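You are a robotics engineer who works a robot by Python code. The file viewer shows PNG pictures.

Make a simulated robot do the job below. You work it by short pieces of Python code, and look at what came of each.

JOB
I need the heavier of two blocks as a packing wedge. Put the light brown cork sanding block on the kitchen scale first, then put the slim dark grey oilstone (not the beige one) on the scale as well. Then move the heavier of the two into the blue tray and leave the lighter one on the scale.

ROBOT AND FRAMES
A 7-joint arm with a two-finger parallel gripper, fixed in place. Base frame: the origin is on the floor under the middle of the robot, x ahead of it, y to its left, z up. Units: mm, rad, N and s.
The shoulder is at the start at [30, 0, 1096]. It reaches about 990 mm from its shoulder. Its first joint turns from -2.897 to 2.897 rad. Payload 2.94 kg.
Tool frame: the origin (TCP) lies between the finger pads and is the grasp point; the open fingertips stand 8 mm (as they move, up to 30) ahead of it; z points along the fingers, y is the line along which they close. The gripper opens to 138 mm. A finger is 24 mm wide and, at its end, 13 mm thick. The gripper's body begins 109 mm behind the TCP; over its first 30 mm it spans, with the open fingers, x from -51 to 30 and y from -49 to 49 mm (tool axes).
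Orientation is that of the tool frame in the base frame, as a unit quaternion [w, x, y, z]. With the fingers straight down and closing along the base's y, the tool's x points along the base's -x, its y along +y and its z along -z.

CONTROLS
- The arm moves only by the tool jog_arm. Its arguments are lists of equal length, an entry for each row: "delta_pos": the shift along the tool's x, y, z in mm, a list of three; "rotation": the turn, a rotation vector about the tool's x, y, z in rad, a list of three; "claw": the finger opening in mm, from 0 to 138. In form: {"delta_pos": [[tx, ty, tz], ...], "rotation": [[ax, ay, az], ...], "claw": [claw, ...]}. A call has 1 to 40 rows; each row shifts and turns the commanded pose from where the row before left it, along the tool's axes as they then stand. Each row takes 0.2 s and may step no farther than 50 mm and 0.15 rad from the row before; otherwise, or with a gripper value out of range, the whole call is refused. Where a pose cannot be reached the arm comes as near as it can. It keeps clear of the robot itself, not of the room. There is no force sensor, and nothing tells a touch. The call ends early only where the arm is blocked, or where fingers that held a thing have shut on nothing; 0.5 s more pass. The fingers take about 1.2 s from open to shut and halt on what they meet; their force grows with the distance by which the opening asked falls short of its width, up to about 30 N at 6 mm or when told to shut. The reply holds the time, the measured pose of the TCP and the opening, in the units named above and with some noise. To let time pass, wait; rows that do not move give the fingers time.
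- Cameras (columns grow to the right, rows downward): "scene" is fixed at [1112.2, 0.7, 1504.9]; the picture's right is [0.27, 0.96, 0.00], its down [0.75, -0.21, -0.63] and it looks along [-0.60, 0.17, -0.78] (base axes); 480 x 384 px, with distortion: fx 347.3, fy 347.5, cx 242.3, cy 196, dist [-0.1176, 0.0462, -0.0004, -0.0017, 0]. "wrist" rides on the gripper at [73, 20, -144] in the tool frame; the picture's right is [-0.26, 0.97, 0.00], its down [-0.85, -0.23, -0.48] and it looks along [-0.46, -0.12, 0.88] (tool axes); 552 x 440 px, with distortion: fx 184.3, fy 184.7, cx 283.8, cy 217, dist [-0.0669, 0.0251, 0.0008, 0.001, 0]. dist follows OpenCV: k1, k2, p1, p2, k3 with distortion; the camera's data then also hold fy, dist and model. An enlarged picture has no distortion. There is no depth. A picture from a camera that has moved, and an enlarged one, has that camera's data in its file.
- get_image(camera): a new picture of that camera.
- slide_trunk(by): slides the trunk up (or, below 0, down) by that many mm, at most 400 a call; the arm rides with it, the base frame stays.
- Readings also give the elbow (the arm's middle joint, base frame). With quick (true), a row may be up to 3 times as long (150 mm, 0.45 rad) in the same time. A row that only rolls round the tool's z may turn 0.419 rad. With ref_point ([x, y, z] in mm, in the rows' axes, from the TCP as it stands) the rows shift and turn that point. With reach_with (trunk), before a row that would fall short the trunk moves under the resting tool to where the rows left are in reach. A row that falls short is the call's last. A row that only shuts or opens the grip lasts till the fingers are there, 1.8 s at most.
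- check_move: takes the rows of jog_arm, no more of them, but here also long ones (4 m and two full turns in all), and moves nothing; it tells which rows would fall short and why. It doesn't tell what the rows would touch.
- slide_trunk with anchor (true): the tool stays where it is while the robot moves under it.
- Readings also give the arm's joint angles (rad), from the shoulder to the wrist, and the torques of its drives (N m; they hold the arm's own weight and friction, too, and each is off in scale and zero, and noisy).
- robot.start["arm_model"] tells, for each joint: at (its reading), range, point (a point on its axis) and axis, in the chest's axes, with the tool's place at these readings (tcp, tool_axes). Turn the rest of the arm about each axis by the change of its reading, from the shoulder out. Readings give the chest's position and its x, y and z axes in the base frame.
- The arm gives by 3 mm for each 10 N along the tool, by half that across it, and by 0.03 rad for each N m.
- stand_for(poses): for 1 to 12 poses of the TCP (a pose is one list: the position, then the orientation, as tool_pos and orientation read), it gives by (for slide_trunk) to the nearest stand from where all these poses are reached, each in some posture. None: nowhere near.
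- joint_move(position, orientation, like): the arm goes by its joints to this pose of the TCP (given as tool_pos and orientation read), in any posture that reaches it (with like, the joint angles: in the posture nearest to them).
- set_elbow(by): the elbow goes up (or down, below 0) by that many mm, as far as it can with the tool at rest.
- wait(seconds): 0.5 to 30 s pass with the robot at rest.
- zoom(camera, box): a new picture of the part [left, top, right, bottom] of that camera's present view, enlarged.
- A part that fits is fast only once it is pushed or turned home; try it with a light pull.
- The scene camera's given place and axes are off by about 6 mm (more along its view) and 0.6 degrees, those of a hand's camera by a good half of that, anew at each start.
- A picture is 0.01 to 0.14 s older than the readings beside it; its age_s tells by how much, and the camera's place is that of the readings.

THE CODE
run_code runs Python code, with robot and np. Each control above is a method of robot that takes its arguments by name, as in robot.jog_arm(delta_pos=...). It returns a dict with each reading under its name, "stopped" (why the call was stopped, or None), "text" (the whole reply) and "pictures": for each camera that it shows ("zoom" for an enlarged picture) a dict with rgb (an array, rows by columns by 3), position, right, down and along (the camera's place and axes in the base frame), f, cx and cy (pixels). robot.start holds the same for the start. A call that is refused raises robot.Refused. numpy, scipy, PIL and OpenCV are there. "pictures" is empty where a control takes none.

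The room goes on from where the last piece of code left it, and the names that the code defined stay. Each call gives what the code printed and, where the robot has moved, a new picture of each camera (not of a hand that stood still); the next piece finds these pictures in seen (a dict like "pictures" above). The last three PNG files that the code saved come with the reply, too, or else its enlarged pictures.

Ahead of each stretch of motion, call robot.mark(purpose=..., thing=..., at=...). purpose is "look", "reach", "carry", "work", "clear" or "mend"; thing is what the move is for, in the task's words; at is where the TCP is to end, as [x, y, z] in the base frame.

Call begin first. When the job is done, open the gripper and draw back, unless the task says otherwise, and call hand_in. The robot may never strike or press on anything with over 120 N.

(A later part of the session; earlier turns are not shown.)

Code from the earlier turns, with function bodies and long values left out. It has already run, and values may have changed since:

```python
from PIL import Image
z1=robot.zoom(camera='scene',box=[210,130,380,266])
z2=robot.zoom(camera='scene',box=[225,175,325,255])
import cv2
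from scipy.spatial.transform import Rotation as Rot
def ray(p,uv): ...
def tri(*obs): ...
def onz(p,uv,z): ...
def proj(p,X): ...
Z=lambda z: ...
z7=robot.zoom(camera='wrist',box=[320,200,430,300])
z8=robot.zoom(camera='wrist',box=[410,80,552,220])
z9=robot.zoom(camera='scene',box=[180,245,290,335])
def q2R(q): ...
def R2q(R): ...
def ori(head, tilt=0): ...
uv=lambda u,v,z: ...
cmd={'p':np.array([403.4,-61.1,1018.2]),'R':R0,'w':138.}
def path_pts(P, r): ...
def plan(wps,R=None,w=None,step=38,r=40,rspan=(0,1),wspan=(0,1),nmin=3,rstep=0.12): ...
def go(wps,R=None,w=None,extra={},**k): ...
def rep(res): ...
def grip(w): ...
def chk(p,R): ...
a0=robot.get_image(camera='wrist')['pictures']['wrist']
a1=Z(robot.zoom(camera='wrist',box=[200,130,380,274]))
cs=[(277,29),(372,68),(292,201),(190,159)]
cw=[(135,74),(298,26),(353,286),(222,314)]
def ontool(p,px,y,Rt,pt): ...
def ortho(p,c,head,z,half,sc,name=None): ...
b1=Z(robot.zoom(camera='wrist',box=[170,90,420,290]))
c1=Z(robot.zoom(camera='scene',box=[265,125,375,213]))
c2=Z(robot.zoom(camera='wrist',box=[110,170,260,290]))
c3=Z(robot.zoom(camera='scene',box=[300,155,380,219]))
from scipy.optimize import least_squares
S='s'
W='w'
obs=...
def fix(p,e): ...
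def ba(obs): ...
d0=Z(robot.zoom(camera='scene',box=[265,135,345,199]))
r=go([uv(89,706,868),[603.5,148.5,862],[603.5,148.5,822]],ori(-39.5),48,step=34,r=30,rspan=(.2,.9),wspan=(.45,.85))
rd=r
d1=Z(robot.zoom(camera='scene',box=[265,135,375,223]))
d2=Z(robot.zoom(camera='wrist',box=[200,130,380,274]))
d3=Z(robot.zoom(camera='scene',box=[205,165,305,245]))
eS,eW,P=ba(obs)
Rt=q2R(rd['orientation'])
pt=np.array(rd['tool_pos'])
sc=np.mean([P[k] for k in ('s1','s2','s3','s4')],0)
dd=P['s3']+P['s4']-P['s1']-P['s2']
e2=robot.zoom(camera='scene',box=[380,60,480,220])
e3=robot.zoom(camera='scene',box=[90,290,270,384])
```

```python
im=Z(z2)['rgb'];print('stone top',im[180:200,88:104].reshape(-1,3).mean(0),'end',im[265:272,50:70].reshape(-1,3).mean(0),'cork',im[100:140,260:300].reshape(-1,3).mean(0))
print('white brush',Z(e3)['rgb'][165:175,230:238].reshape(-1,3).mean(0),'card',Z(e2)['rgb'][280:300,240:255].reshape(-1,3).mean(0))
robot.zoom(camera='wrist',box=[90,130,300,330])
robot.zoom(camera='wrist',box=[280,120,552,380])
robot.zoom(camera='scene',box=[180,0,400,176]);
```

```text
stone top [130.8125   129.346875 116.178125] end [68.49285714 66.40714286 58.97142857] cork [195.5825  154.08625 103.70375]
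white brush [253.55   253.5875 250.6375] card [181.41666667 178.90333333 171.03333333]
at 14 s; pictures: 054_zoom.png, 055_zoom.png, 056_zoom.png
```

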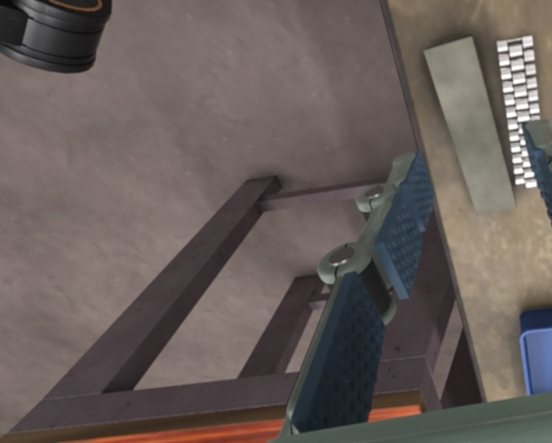

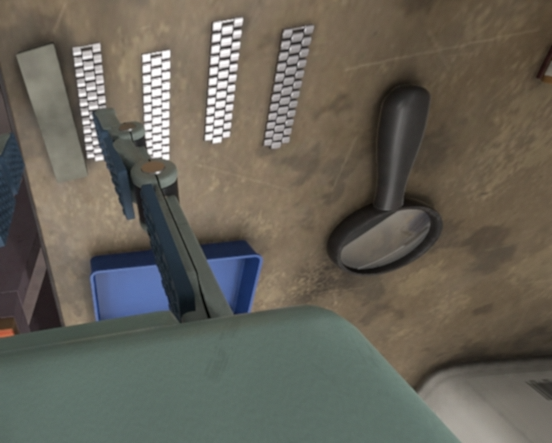

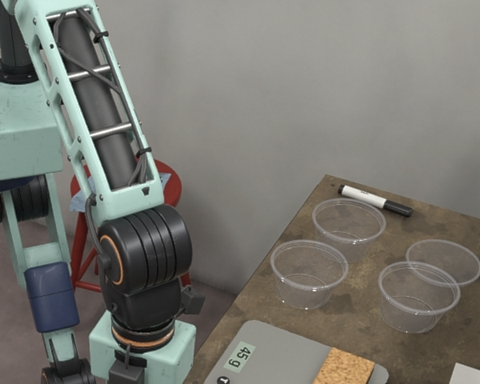

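```python
f1=Z(robot.zoom(camera='scene',box=[220,188,280,236]))
f2=Z(robot.zoom(camera='wrist',box=[235,160,335,240]))
Image.fromarray(f1['rgb']).resize((960,768),Image.LANCZOS).save('f1.png');Image.fromarray(f2['rgb']).resize((1104,886),Image.LANCZOS).save('f2.png')
```

```text
at 14 s; pictures: f1.png, f2.png
```

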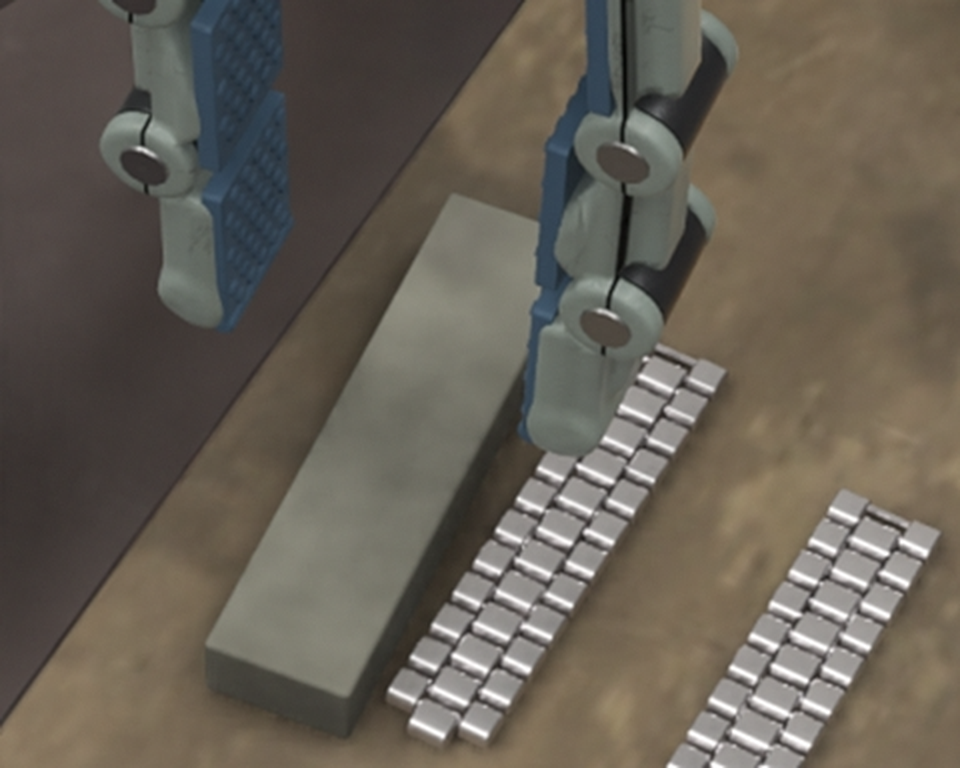

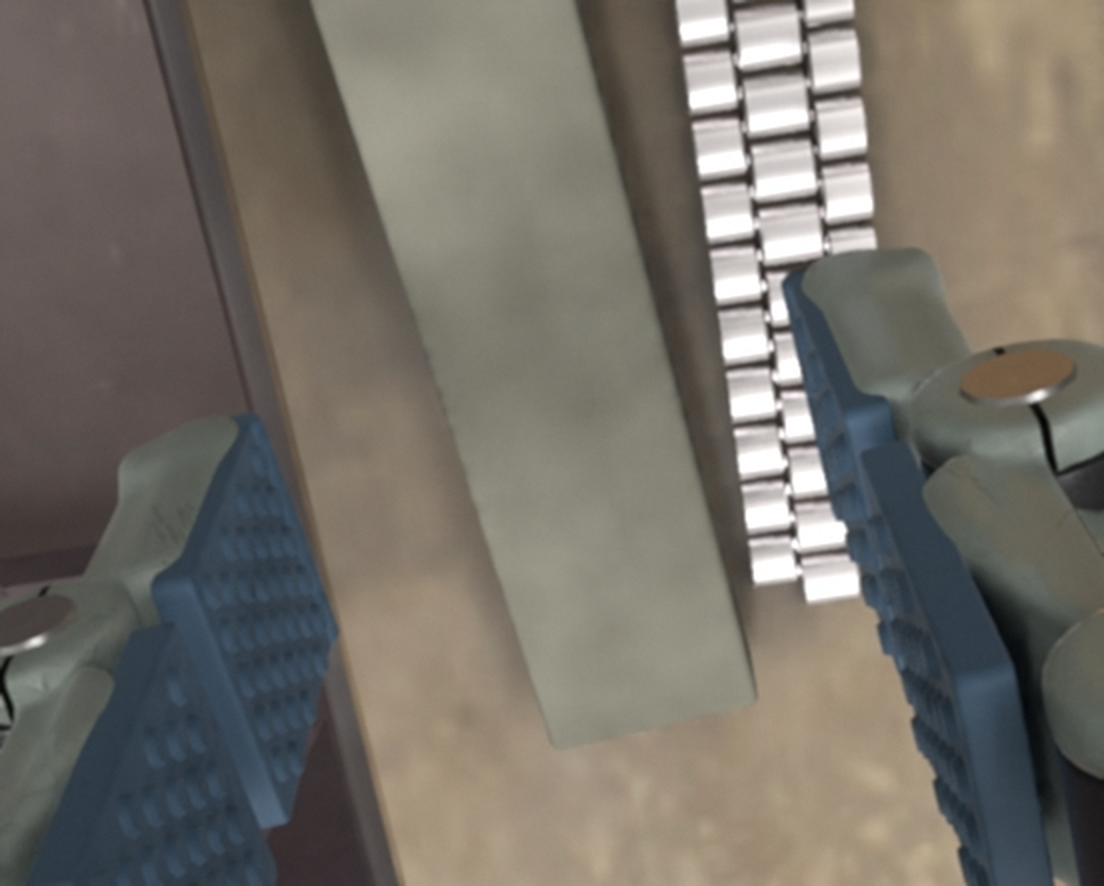

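```python
h=lambda p:((p[0]-.5)/2,(p[1]-.5)/2)
pairs={'tipA':((233,329),(340,636)),'tipB':((294,222),(260,414)),'padA':((220,203),(290,820)),'padB':((285,95),(190,580)),'s3':((349,698),(757,701)),'s4':((206,649),(556,750)),'link':((407,686),(773,557)),'link2':((432,722),(831,578))}
for A,B in ((f1,f2),(fix(f1,eS),fix(f2,eW))):
    for k,(s_,w_) in pairs.items():
        X,e=tri((A,h(s_)),(B,h(w_)));print(k,X,e,Rt.inv().apply(X-pt).round(1))
    X,e=tri((A,h((453,193))),(d2 if B is f2 else fix(d2,eW),(186,66)));print('s1',X,e,Rt.inv().apply(X-pt).round(1))
    print()
for z in range(748,758,2): print(z,onz(f1,h((346,738)),z),onz(f1,h((207,689)),z))
for z in range(762,770,2): print(z,onz(f1,h((349,698)),z),onz(f1,h((206,649)),z))
```

```text
tipA [596.8 124.4 797.1] [0.0, 0.0] [-10.  -23.7  24.7]
tipB [578.5 139.5 797. ] [0.0, 0.0] [ 13.7 -23.6  24.8]
padA [595.7 123.3 828.6] [0.1, 0.1] [ -9.8 -25.3  -6.8]
padB [577.7 138.3 829.2] [0.3, 0.3] [ 13.6 -25.1  -7.4]
s3 [648.5 129.  764.4] [0.2, 0.2] [-47.2  12.6  57.3]
s4 [633.3 109.7 764.2] [0.0, 0.0] [-47.7 -12.   57.5]
link [642.3 140.9 753.7] [0.3, 0.3] [-34.9  17.9  68. ]
link2 [649.8 142.8 753.5] [0.1, 0.1] [-39.5  24.1  68.2]
s1 [555.6 173.1 765.3] [0.4, 0.4] [ 52.6 -12.1  56.6]

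tipA [598.3 121.4 799.2] [0.3, 0.3] [-13.1 -25.1  22.6]
tipB [580.1 136.4 798.9] [0.3, 0.3] [ 10.5 -25.   22.9]
padA [597.3 120.3 830.5] [0.4, 0.4] [-12.9 -26.6  -8.7]
padB [579.4 135.2 830.9] [0.0, 0.0] [ 10.3 -26.4  -9.1]
s3 [649.7 125.9 767.2] [0.2, 0.2] [-50.1  10.9  54.5]
s4 [634.6 106.7 766.9] [0.3, 0.3] [-50.6 -13.5  54.8]
link [643.6 137.7 756.6] [0.7, 0.7] [-37.9  16.2  65.1]
link2 [651.  139.5 756.4] [0.5, 0.5] [-42.5  22.3  65.3]
s1 [557.3 169.9 767.1] [0.3, 0.3] [ 49.3 -13.5  54.8]

748 [645.6 129.5 748. ] [630.4 110.3 748. ]
750 [646.8 129.2 750. ] [631.7 110.  750. ]
752 [648.  128.8 752. ] [633.  109.7 752. ]
754 [649.3 128.5 754. ] [634.3 109.4 754. ]
756 [650.5 128.1 756. ] [635.5 109.1 756. ]
762 [647.1 129.6 762. ] [631.9 110.  762. ]
764 [648.3 129.3 764. ] [633.2 109.8 764. ]
766 [649.6 128.9 766. ] [634.5 109.5 766. ]
768 [650.8 128.6 768. ] [635.8 109.2 768. ]
at 14 s; pictures: none, as the robot has not moved
```

```python
robot.mark(purpose='reach',thing='slim dark grey oilstone',at=[603.5,149.2,783.5])
r=go([[603.5,149.2,783.5]],step=14)
g0=Z(robot.zoom(camera='scene',box=[220,188,280,236]))
r=grip(14);rg=r
g1=Z(robot.zoom(camera='scene',box=[220,188,280,236]))
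g2=Z(robot.zoom(camera='wrist',box=[200,130,380,274]))
```

```text
stopped None pos [604.2, 149.5, 783.0] err [ 0.7  0.3 -0.5] rot err [0.001 0.002 0.004] w 47.8
 q [-0.284, 0.97, -0.049, 1.361, 0.058, 0.813, 0.904] tau [0.07, -19.2, -0.12, -4.56, 0.08, -0.16, 0.04] chest [-0.8, 0.3, 1096.7] elbow [333.6, 86.2, 1270.2]
stopped None pos [604.4, 149.6, 783.1] err [ 0.9  0.4 -0.4] rot err [0.001 0.002 0.004] w 25.3
 q [-0.286, 0.969, -0.049, 1.361, 0.058, 0.812, 0.904] tau [0.29, -18.78, -0.27, -4.65, 0.07, 0.08, -0.03] chest [-0.7, 0.3, 1096.7] elbow [333.6, 86.2, 1270.2]
at 16 s; pictures: scene, wrist, 060_zoom.png, 062_zoom.png, 063_zoom.png
```

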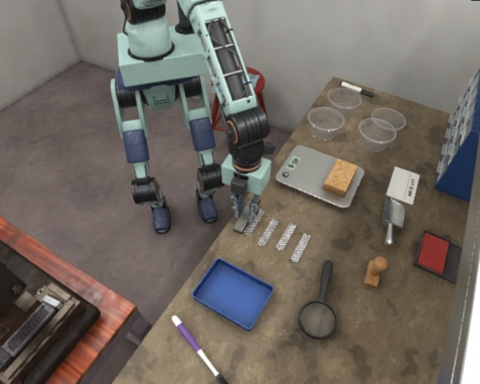

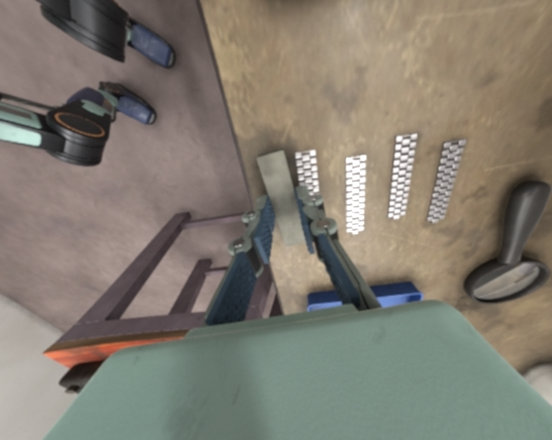

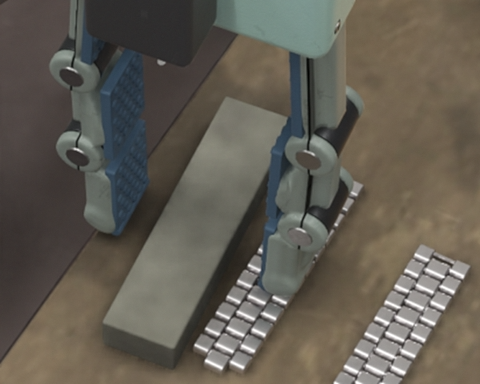

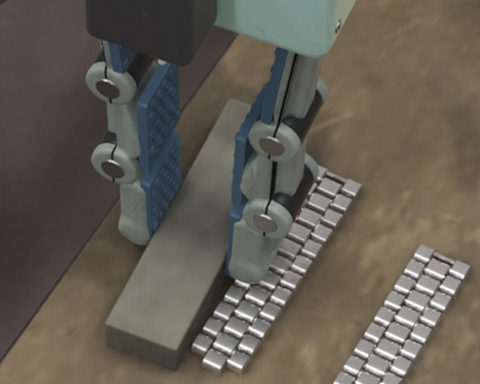

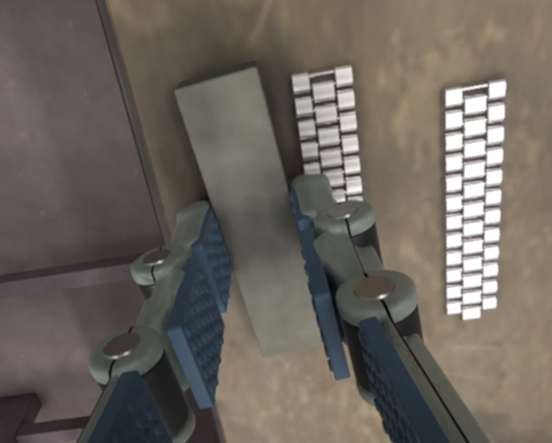

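```python
Image.fromarray(d0['rgb']).save('f1.png')
Image.fromarray(np.hstack([ortho(c3,(562,437),-45,799,80,4),ortho(d1,(562,437),-45,799,80,4)])).save('o1.png')
A=cv2.cvtColor(ortho(c3,(562,437),-45,799,80,4),cv2.COLOR_RGB2GRAY)
```

```text
at 16 s; pictures: f1.png, o1.png
```

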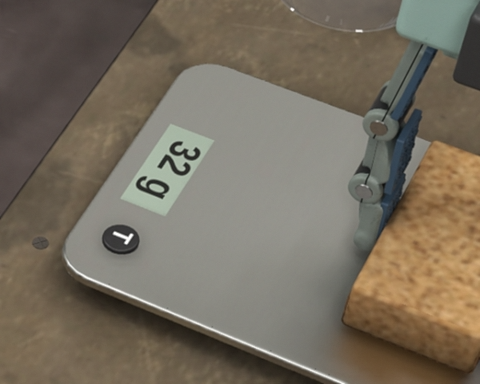

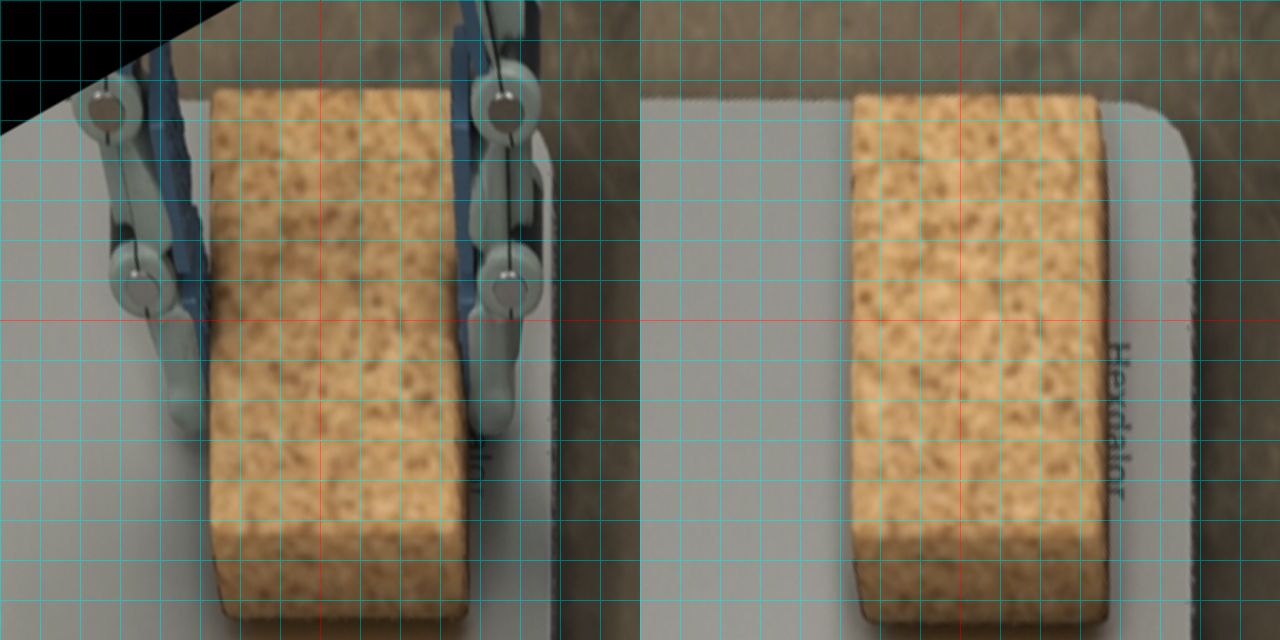

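```python
ps=uv(89,622,800.8)
robot.mark(purpose='carry',thing='slim dark grey oilstone',at=ps.tolist())
r=go([[603.5,149.2,850],uv(89,622,850),ps],ori(-45),step=28,r=32,rspan=(.15,.85));rs=r
h1=Z(robot.zoom(camera='scene',box=[265,135,375,223]))
h2=Z(robot.zoom(camera='wrist',box=[160,110,400,302]))
```

```text
stopped stopped in row 9: the held thing left the tool; the commanded pose is now the measured one pos [558.2, 250.5, 849.5] err [  55.4 -126.4   48.7] rot err [0.001 0.002 0.049] w 14.3
 q [-0.473, 0.836, -0.047, 1.405, 0.044, 0.904, 1.152] tau [0.15, -18.71, -0.14, -4.92, 0.08, -0.15, -0.03] chest [-0.4, 0.5, 1096.7] elbow [291.2, 130.8, 1311.6]
at 18 s; pictures: scene, wrist, 066_zoom.png, 067_zoom.png
```

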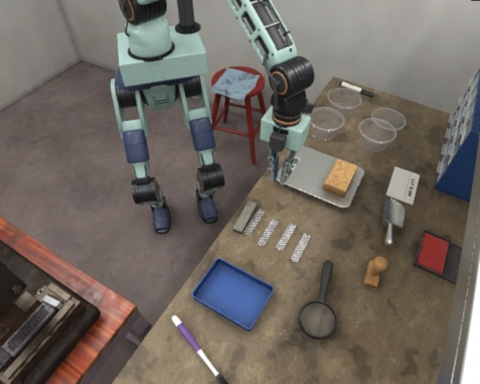

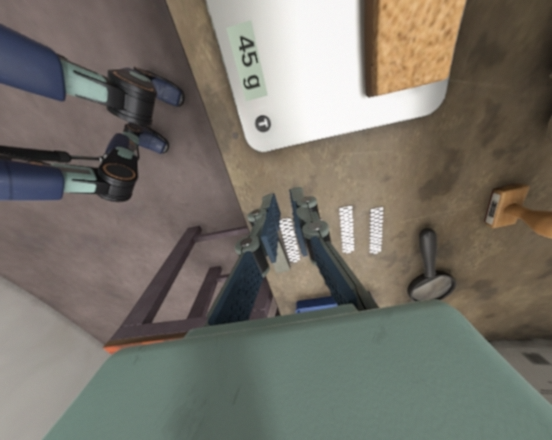

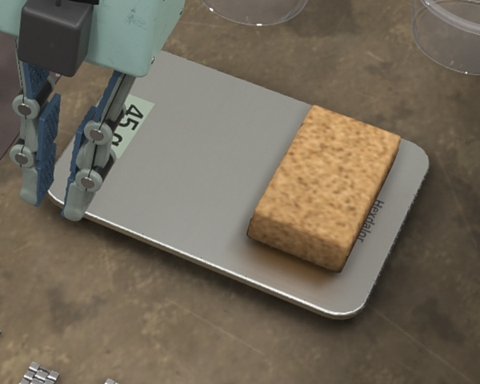

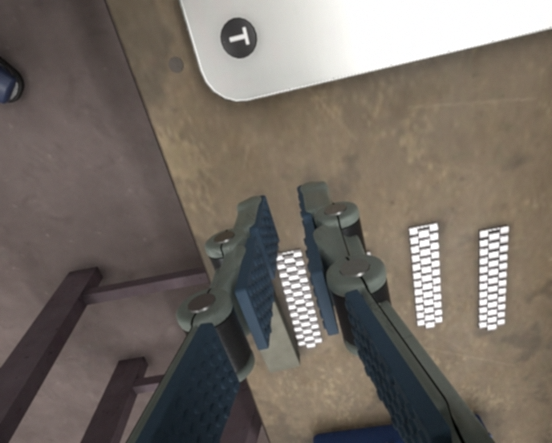

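```python
cmd.update(p=np.array(rs['tool_pos'],float),R=q2R(rs['orientation']),w=14.)
i1=Z(robot.zoom(camera='scene',box=[220,188,280,236]))
Image.fromarray(i1['rgb']).resize((960,768),Image.LANCZOS).save('f1.png')
Image.fromarray(g1['rgb']).resize((960,768),Image.LANCZOS).save('f2.png')
Image.fromarray(g2['rgb']).resize((1104,886),Image.LANCZOS).save('f3.png')
```

```text
at 18 s; pictures: f1.png, f2.png, f3.png
```

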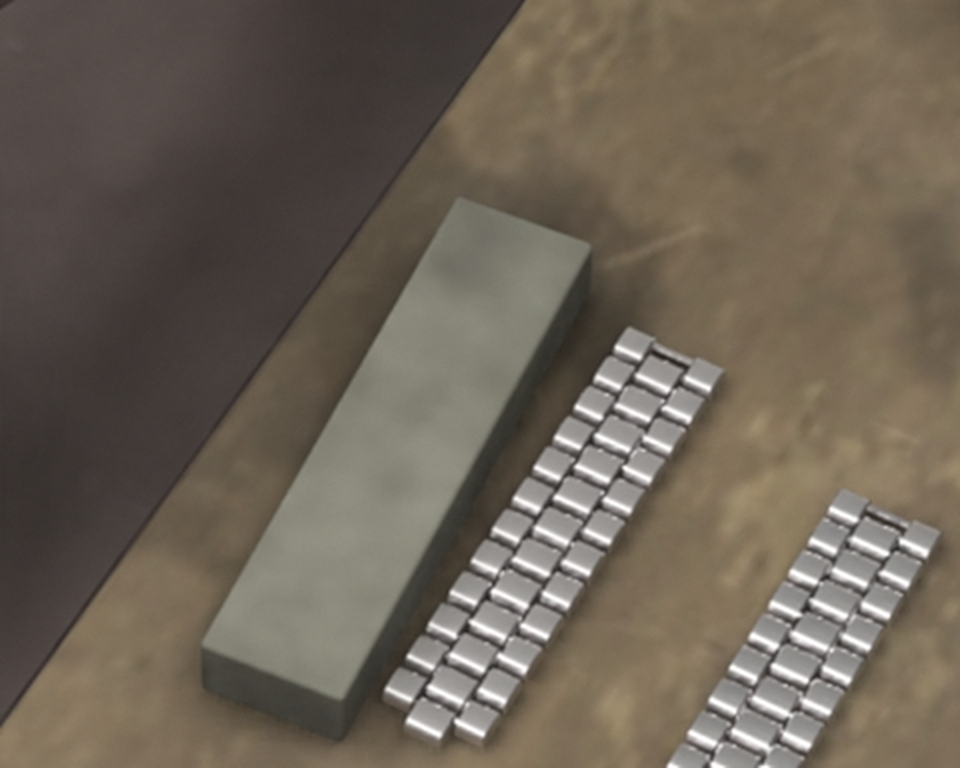

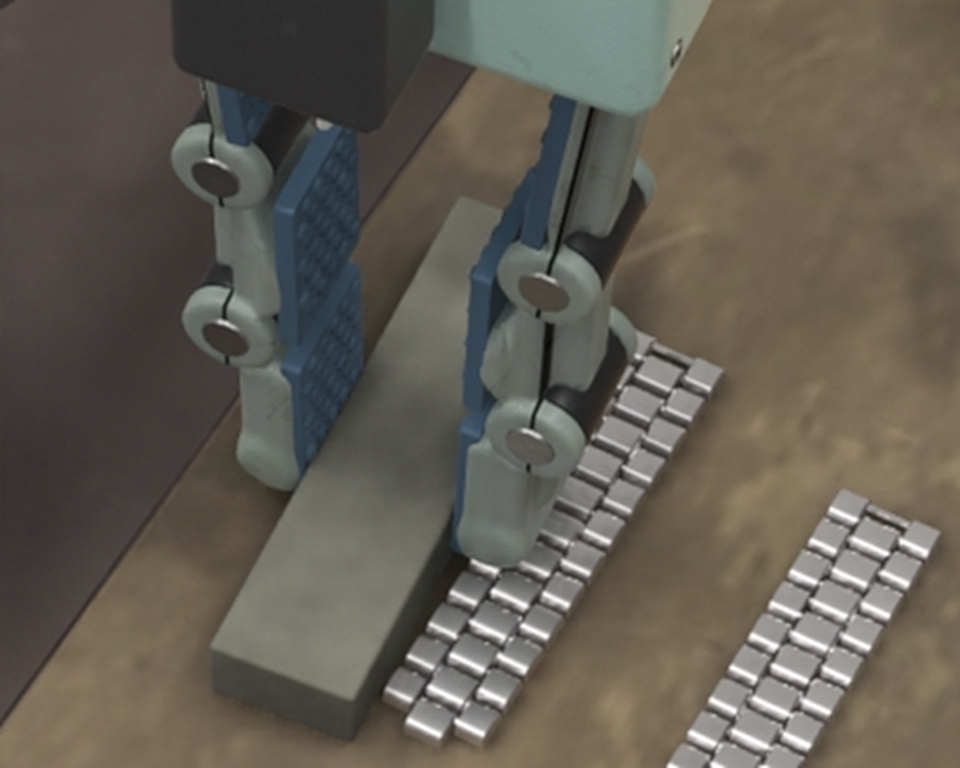

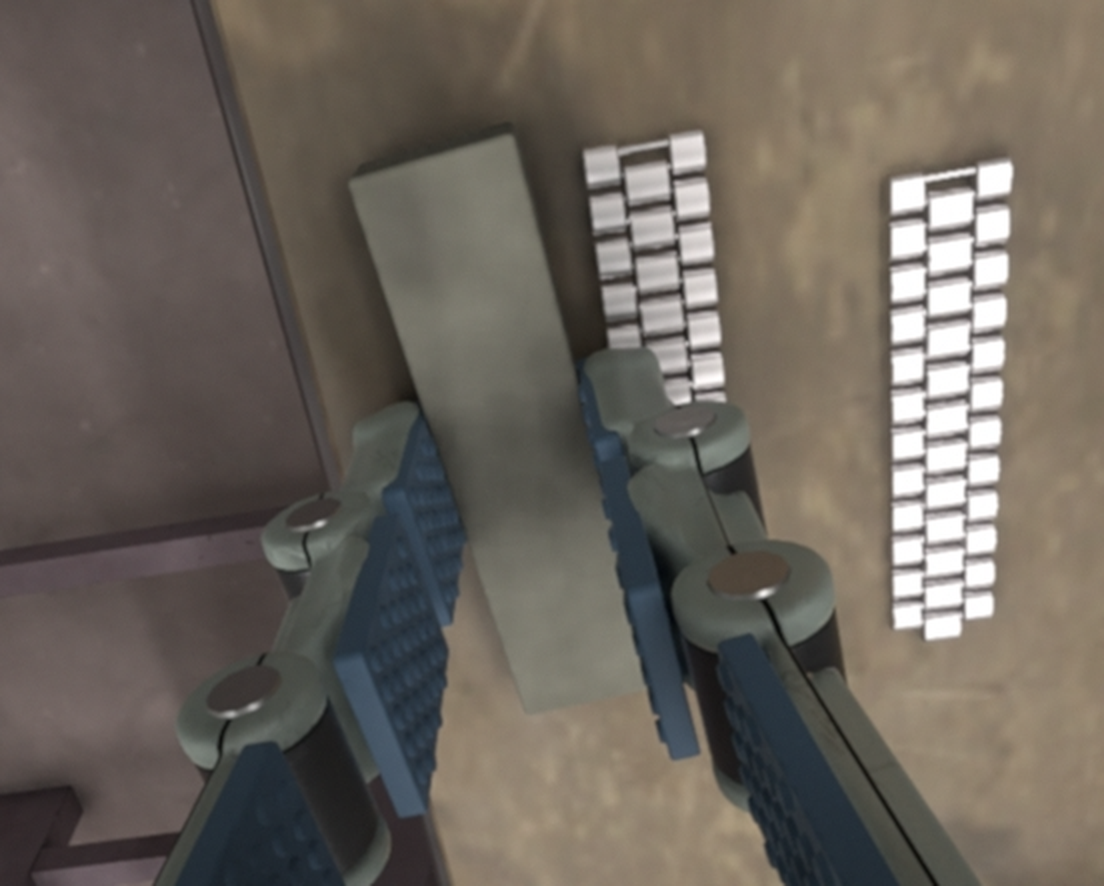

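```python
print(rd['time_s'],rg['time_s'],rs['time_s'])
now=np.array([onz(i1,h(p),764.4) for p in [(460,197),(591,244),(343,700),(202,647)]])
was=np.array([onz(g1,h(p),764.4) for p in [(462,197),(354,699),(212,649)]])
shift=(now[0]+now[2])/2-(was[0]+was[1])/2;dd=now[2]+now[3]-now[0]-now[1];hd=np.degrees(np.arctan2(dd[1],dd[0]));dw=was[2]-was[0]
print(shift,hd,np.degrees(np.arctan2(dw[1],dw[0])),np.linalg.norm(now[0]-now[1]),np.linalg.norm(now[2]-now[3]))
tg=np.array([604.3,149.5,783.3])+shift;print(tg)
robot.mark(purpose='mend',thing='slim dark grey oilstone',at=tg.tolist())
r=go([[tg[0],tg[1],835],tg],ori(hd),44,step=22,r=28,rspan=(0,.7),wspan=(0,.5))
j0=Z(robot.zoom(camera='scene',box=[220,188,280,236]))
j1=Z(robot.zoom(camera='wrist',box=[225,140,345,250]))
```

```text
14.2 16.2 18.2
[-0.2 -1.   0. ] -40.32002615212859 -39.71066226805387 24.263965051079374 24.711131095115853
[604.1 148.5 783.3]
stopped None pos [605.1, 147.2, 783.9] err [ 1.  -1.3  0.6] rot err [0.001 0.002 0.001] w 44.0
 q [-0.276, 0.97, -0.04, 1.36, 0.047, 0.813, 0.925] tau [0.12, -19.61, -0.26, -4.78, 0.07, -0.11, -0.01] chest [-0.3, 0.5, 1096.6] elbow [333.1, 84.3, 1272.4]
at 21 s; pictures: scene, wrist, 071_zoom.png, 072_zoom.png
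```

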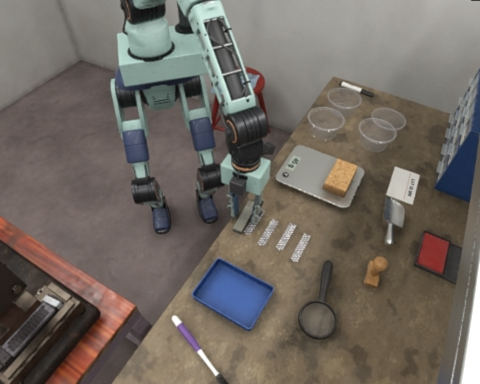

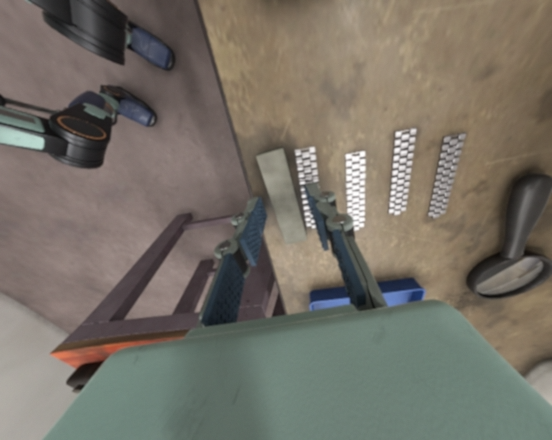

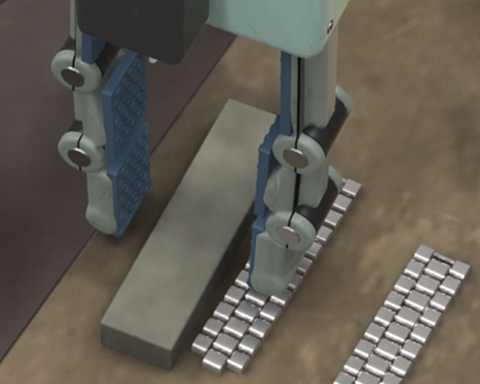

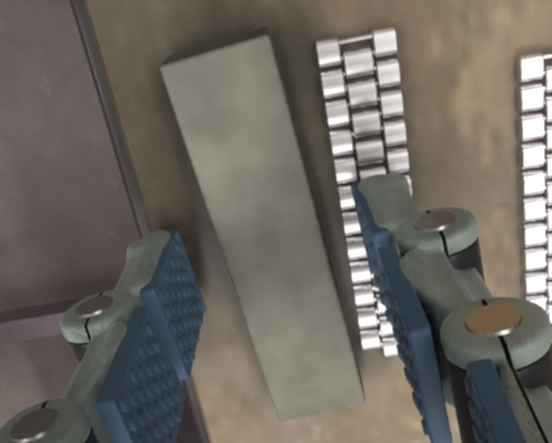

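```python
Rt=q2R(r['orientation']);pt=np.array(r['tool_pos'])
for k,(s_,w_) in {'tipA':((120,236),(206,311)),'tipB':((151,182),(179,230)),'s1':((229.5,98),(160,66)),'s3':((171.5,350),(365,402)),'s4':((101,323.5),(280,420)),'link':((201.5,343),(371,341)),'linktop':((351.5,187),(385,41))}.items():
    X,e=tri((j0,s_),(j1,w_));print(k,X,e,Rt.inv().apply(X-pt).round(1))
k0=Z(robot.zoom(camera='scene',box=[240,208,270,232]))
```

```text
tipA [599.9 125.  761. ] [0.8, 0.8] [-10.4 -20.3  22.9]
tipB [582.2 140.6 761.9] [1.0, 1.0] [ 13.2 -19.8  22. ]
s1 [559.5 173.6 768.6] [0.2, 0.2] [51.8 -9.3 15.4]
s3 [649.7 128.3 765.6] [0.3, 0.3] [-46.3  14.4  18.2]
s4 [634.1 109.7 765.2] [0.7, 0.7] [-46.4  -9.9  18.6]
link [643.7 140.2 755.7] [0.6, 0.6] [-34.   19.6  28.1]
linktop [598.  204.5 757.1] [0.4, 0.4] [42.4 39.2 26.9]
at 21 s; pictures: 074_zoom.png
```

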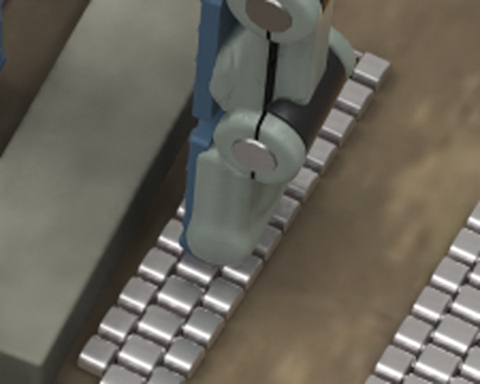

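```python
r=robot.jog_arm(delta_pos=[[0.8,0,0.5],[0,0,0],[0,0,0],[0,0,0]],rotation=[[0,0,0]]*4,claw=[34,0,0,0]);cmd['p']=cmd['p']+cmd['R'].apply([0.8,0,0.5]);cmd['w']=0.;rep(r);rg=r;print(r['time_s'])
g1b=Z(robot.zoom(camera='scene',box=[220,188,280,236]))
g2b=Z(robot.zoom(camera='wrist',box=[200,130,380,274]))
```

```text
stopped None pos [604.6, 149.8, 784.6] err [1.1 0.8 1.8] rot err [ 0.002 -0.001  0.001] w 25.1
 q [-0.278, 0.969, -0.04, 1.363, 0.047, 0.81, 0.929] tau [0.11, -19.08, -0.38, -4.57, 0.06, 0.0, 0.0] chest [-0.4, 0.5, 1096.6] elbow [333.0, 85.1, 1271.3]
22.1
at 22 s; pictures: scene, wrist, 076_zoom.png, 077_zoom.png
```

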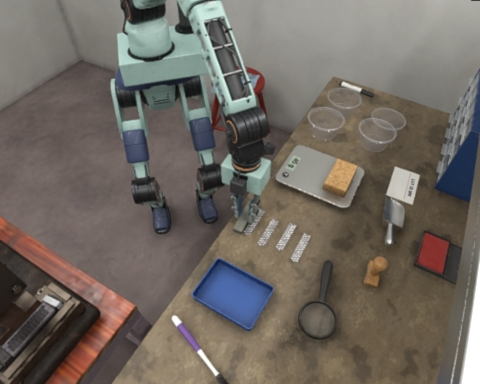

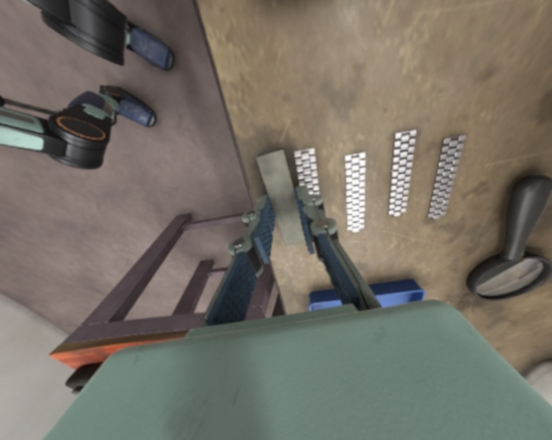

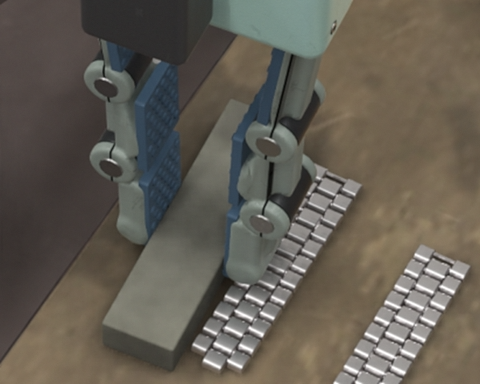

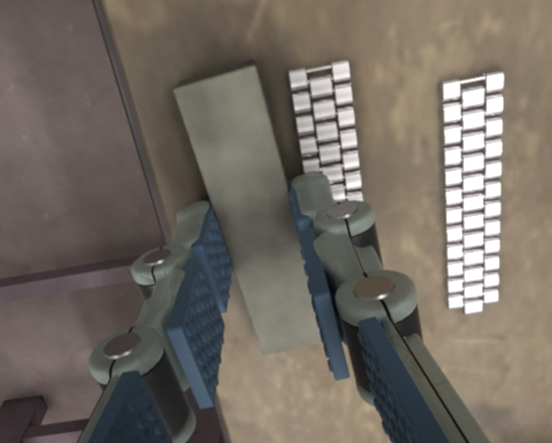

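```python
robot.mark(purpose='carry',thing='slim dark grey oilstone',at=ps.tolist())
zg=cmd['p'][2]
r=go([cmd['p']+[0,0,18]],step=5);print(r['time_s'])
g3=Z(robot.zoom(camera='scene',box=[220,183,280,231]))
g4=Z(robot.zoom(camera='wrist',box=[200,130,380,274]))
```

```text
stopped None pos [604.3, 149.4, 801.4] err [0.8 0.4 0.6] rot err [ 0.002 -0.001  0.001] w 25.1
 q [-0.279, 0.935, -0.042, 1.37, 0.045, 0.838, 0.929] tau [-0.03, -19.3, -0.23, -4.9, 0.04, -0.01, 0.01] chest [-0.4, 0.5, 1096.6] elbow [328.3, 85.8, 1282.0]
23.5
at 24 s; pictures: scene, wrist, 080_zoom.png, 081_zoom.png
```

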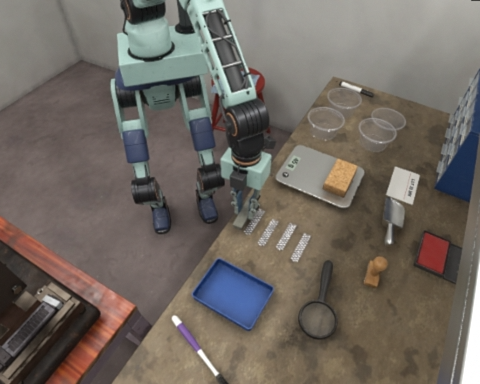

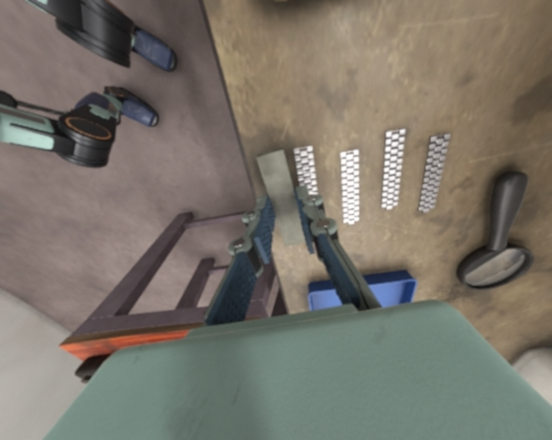

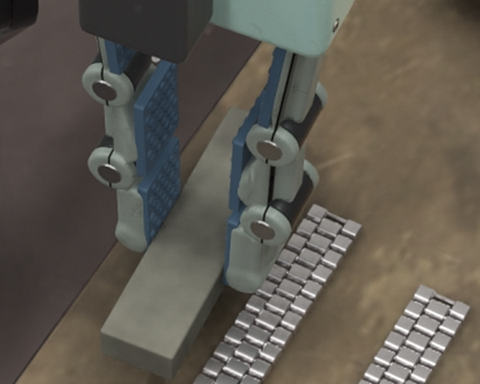

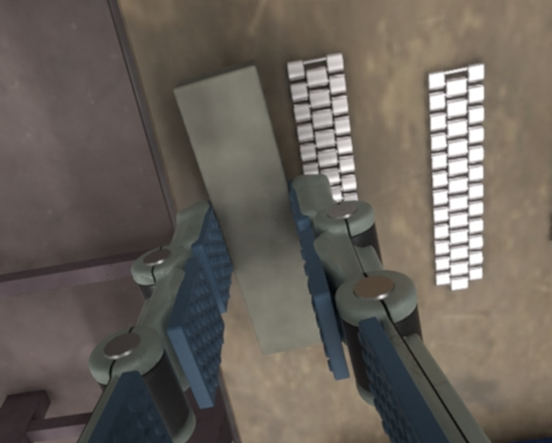

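```python
ps=uv(89,622,800.3)
robot.mark(purpose='carry',thing='slim dark grey oilstone',at=ps.tolist())
r=go([[600,160,830],uv(89,622,830),ps],ori(-45),step=24,r=24,rspan=(.1,.85));rs=r
h1=Z(robot.zoom(camera='scene',box=[265,135,375,223]))
h2=Z(robot.zoom(camera='wrist',box=[160,110,400,302]))
```

```text
stopped None pos [502.0, 376.6, 801.6] err [-0.8 -0.3  1.3] rot err [ 0.  0. -0.] w 25.1
 q [-0.716, 0.967, -0.072, 1.306, 0.077, 0.873, 1.41] tau [-0.18, -18.29, -0.45, -4.43, 0.07, -0.25, 0.03] chest [-0.5, 0.4, 1096.7] elbow [270.1, 206.6, 1272.8]
at 27 s; pictures: scene, wrist, 084_zoom.png, 085_zoom.png
```

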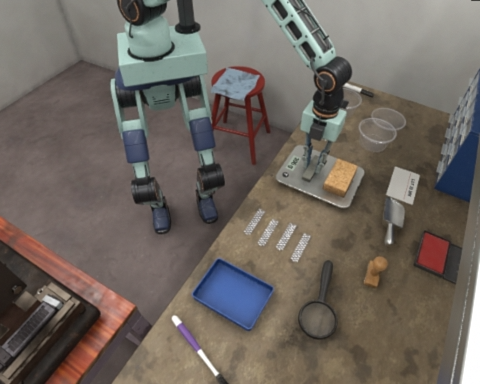

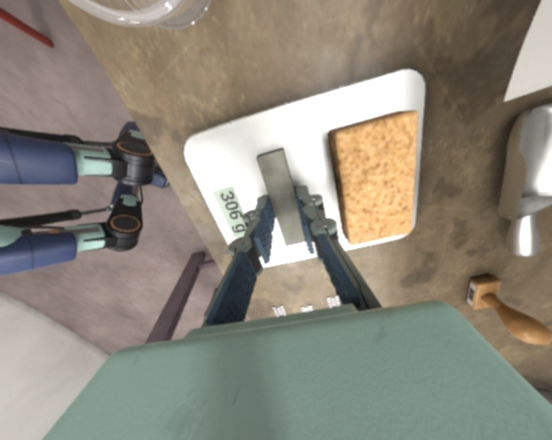

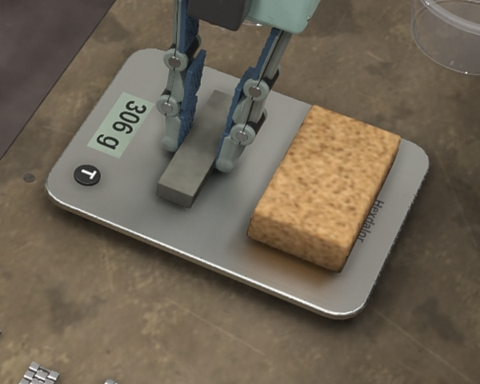

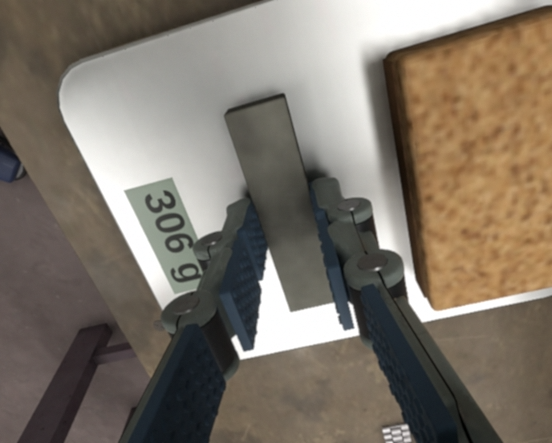

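```python
pu=uv(89,622,828)
robot.mark(purpose='clear',thing='slim dark grey oilstone',at=pu.tolist())
r=grip(44)
r=go([pu],step=16)
m0=Z(robot.zoom(camera='scene',box=[265,135,375,223]))
r=robot.wait(seconds=1.5);rm=r
m1=Z(robot.zoom(camera='scene',box=[275,140,345,196]))
m2=Z(robot.zoom(camera='wrist',box=[200,120,380,264]))
```

```text
stopped None pos [502.5, 377.0, 799.9] err [-0.3  0.1 -0.4] rot err [ 0.  0. -0.] w 44.1
 q [-0.716, 0.967, -0.07, 1.307, 0.077, 0.869, 1.41] tau [-0.03, -19.46, -0.45, -5.05, 0.05, -0.02, 0.02] chest [-0.4, 0.5, 1096.6] elbow [270.4, 206.3, 1273.8]
stopped None pos [503.7, 377.6, 828.5] err [0.9 0.7 0.5] rot err [ 0.  0. -0.] w 44.1
 q [-0.717, 0.92, -0.075, 1.309, 0.075, 0.915, 1.412] tau [-0.02, -18.71, -0.59, -5.17, 0.05, 0.04, 0.03] chest [-0.4, 0.5, 1096.6] elbow [265.1, 198.4, 1286.6]
at 31 s; pictures: scene, wrist, 089_zoom.png, 091_zoom.png, 092_zoom.png
```

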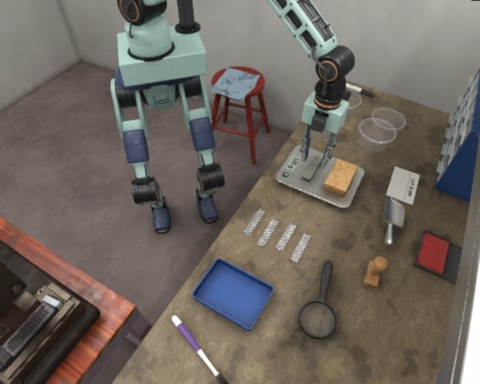

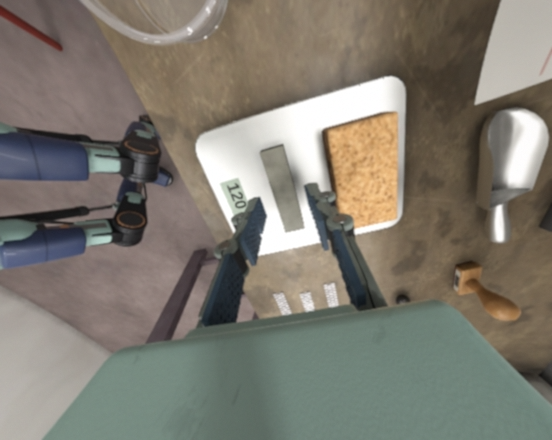

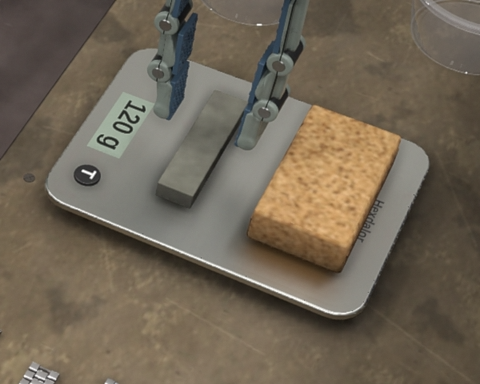

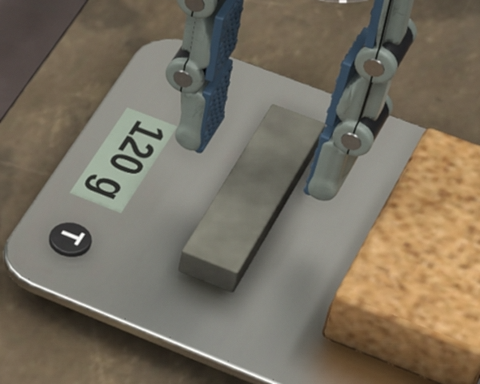

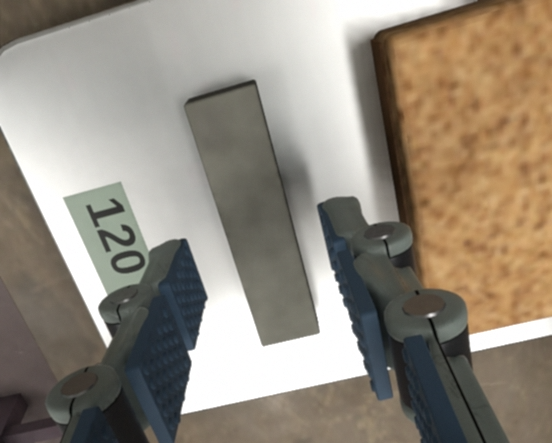

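```python
print(chk([779,66,786],ori(25,13)),chk([779,66,840],ori(25,13)))
pg=uv(84.5,622,800)
robot.mark(purpose='reach',thing='slim dark grey oilstone (the heavier)',at=pg.tolist())
r=go([pg],ori(-45,13),step=12,rstep=0.08)
n0=Z(robot.zoom(camera='scene',box=[275,140,345,196]))
r=robot.jog_arm(delta_pos=[[0,0,0]]*3,rotation=[[0,0,0]]*3,claw=[0,0,0]);cmd['w']=0.;rep(r);rg2=r
n1=Z(robot.zoom(camera='scene',box=[275,140,345,196]))
n2=Z(robot.zoom(camera='wrist',box=[200,130,380,274]))
```

```text
every row is in reach every row is in reach
stopped None pos [498.8, 380.3, 799.9] err [-0.8  0.2 -0.1] rot err [-0.003  0.001  0.   ] w 44.1
 q [-0.918, 0.984, -0.223, 1.321, -0.058, 0.853, 1.614] tau [0.38, -19.6, -1.67, -4.48, -0.17, -0.12, -0.05] chest [-0.4, 0.4, 1096.6] elbow [230.4, 246.5, 1267.8]
stopped None pos [498.9, 380.3, 799.9] err [-0.7  0.2 -0.1] rot err [-0.005  0.001 -0.   ] w 24.8
 q [-0.918, 0.984, -0.223, 1.321, -0.058, 0.855, 1.614] tau [-0.11, -19.31, -1.69, -4.72, -0.21, -0.04, 0.02] chest [-0.4, 0.5, 1096.6] elbow [230.4, 246.5, 1267.8]
at 33 s; pictures: scene, wrist, 097_zoom.png, 099_zoom.png, 100_zoom.png
```

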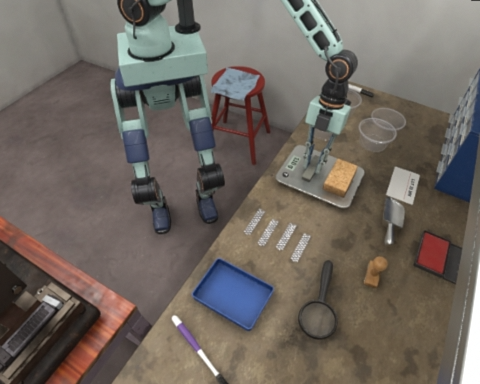

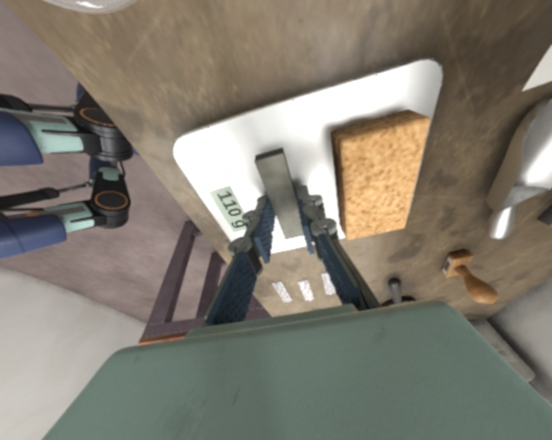

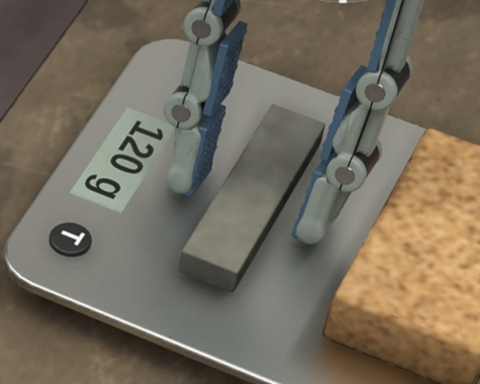

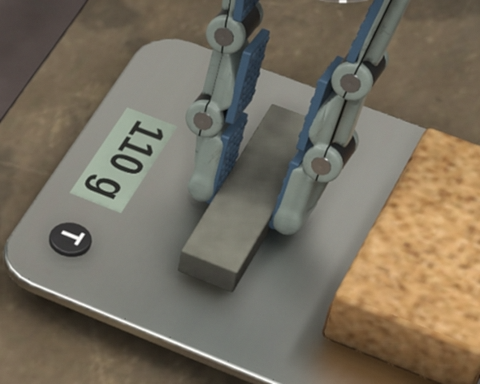

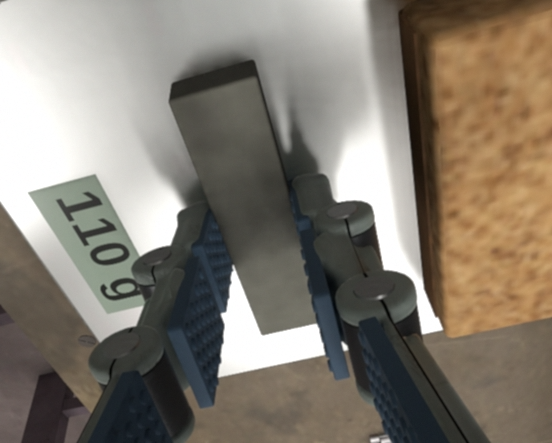

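```python
pt_=np.array([780,65,785.])
wps=[cmd['p']+[0,0,52],[pt_[0],pt_[1],845],[pt_[0],pt_[1],818]]
kw=dict(step=25,r=26,rspan=(.2,.92))
rows,_=plan(wps,ori(25,13),**kw)
c=robot.check_move(**rows)['text'];print(len(rows['claw']),np.linalg.norm(rows['delta_pos'],axis=1).round(),c)
if 'every row' in c:
    robot.mark(purpose='carry',thing='slim dark grey oilstone (the heavier) into the blue tray',at=pt_.tolist())
    r=go(wps,ori(25,13),**kw);ro=r
    o1=Z(robot.zoom(camera='scene',box=[180,225,300,335]))
    o2=Z(robot.zoom(camera='wrist',box=[180,110,400,286]))
```

```text
31 [ 1.  4.  7. 10. 13. 15. 18. 22. 22. 22. 22. 22. 22. 22. 22. 22. 22. 22.
 22. 22. 22. 19. 17. 15. 13. 11.  9.  7.  5.  3.  1.] every row is in reach
stopped None pos [779.4, 64.9, 818.8] err [-0.6 -0.1  0.8] rot err [-0.007 -0.    -0.005] w 24.8
 q [0.019, 1.281, 0.255, 0.641, -0.188, 1.023, -0.323] tau [-0.19, -22.41, 1.52, -6.26, 0.16, -0.32, -0.03] chest [-0.3, 0.5, 1096.6] elbow [385.8, 2.7, 1166.5]
at 40 s; pictures: scene, wrist, 104_zoom.png, 105_zoom.png
```

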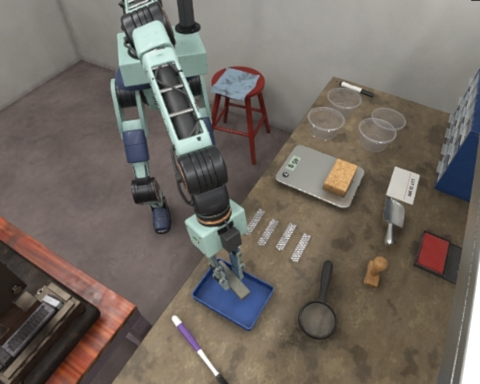

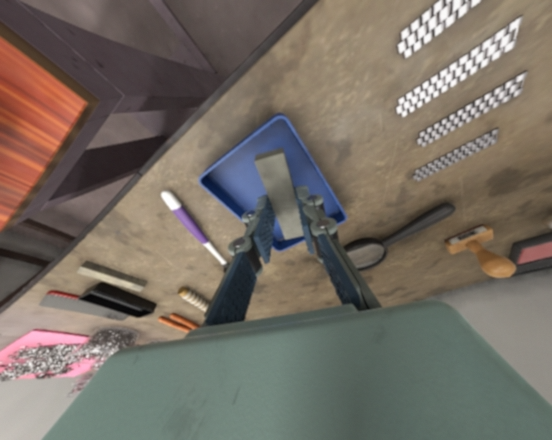

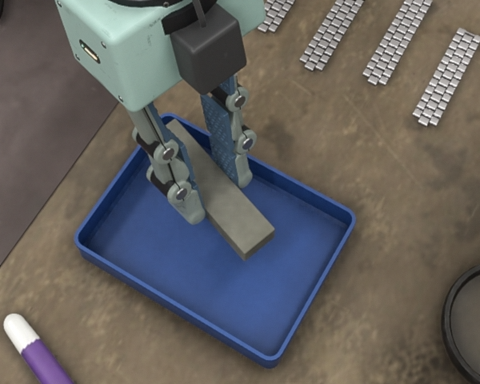

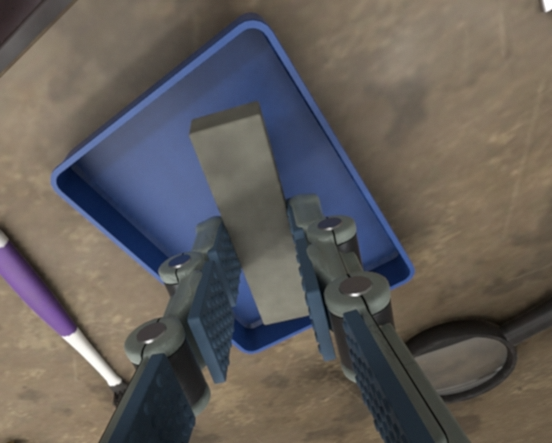

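```python
o0=robot.get_image(camera='wrist')['pictures']['wrist']
o3=Z(robot.zoom(camera='wrist',box=[30,230,190,358]))
o4=Z(robot.zoom(camera='wrist',box=[50,120,330,344]))
print('other stone',onz(o0,(80,265),770),onz(o0,(146,287),770))
print(o0['rgb'][271:275,98:104].reshape(-1,3).mean(0),o0['rgb'][170:190,270:282].reshape(-1,3).mean(0))
T=[tri((o1,s_),(o2,w_)) for s_,w_ in [((164,113),(253,20)),((355,217),(414,274)),((272,364),(249,354)),((76,240),(52,180))]]
print(T)
Tc=np.mean([t[0] for t in T],0);a=np.array([np.cos(np.radians(43.5)),np.sin(np.radians(43.5)),0]);b=np.array([a[1],-a[0],0])
e1=np.array([np.cos(np.radians(25)),np.sin(np.radians(25)),0]);e2=np.array([-e1[1],e1[0],0]);C=cmd['p']+4.5*e1
print([(round((t[0]-Tc)@a),round((t[0]-Tc)@b)) for t in T])
for x,y in [(-50,12.5),(-50,-12.5),(50,12.5),(50,-12.5),(-14,35),(14,35),(-14,-35),(14,-35)]:
    d=C+x*e1+y*e2-Tc;print(x,y,round(d@a),round(d@b))
```

```text
other stone [ 961.8 -222.8  770. ] [1022.6 -145.8  770. ]
[161.91666667 152.625      130.08333333] [130.8125     128.85416667 116.73333333]
[(array([710.9,  52.4, 773.8]), [0.4, 0.4]), (array([817.4, 157.1, 769.5]), [0.2, 0.2]), (array([893.4,  78.6, 769.8]), [1.1, 1.1]), (array([784.7, -22.6, 771.8]), [0.4, 0.4])]
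[(-75, -52), (74, -55), (75, 54), (-74, 53)]
-50 12.5 -56 -40
-50 -12.5 -64 -16
50 12.5 39 -8
50 -12.5 31 15
-14 35 -15 -50
14 35 12 -41
-14 -35 -37 16
14 -35 -10 25
at 40 s; pictures: 108_zoom.png, 109_zoom.png
```

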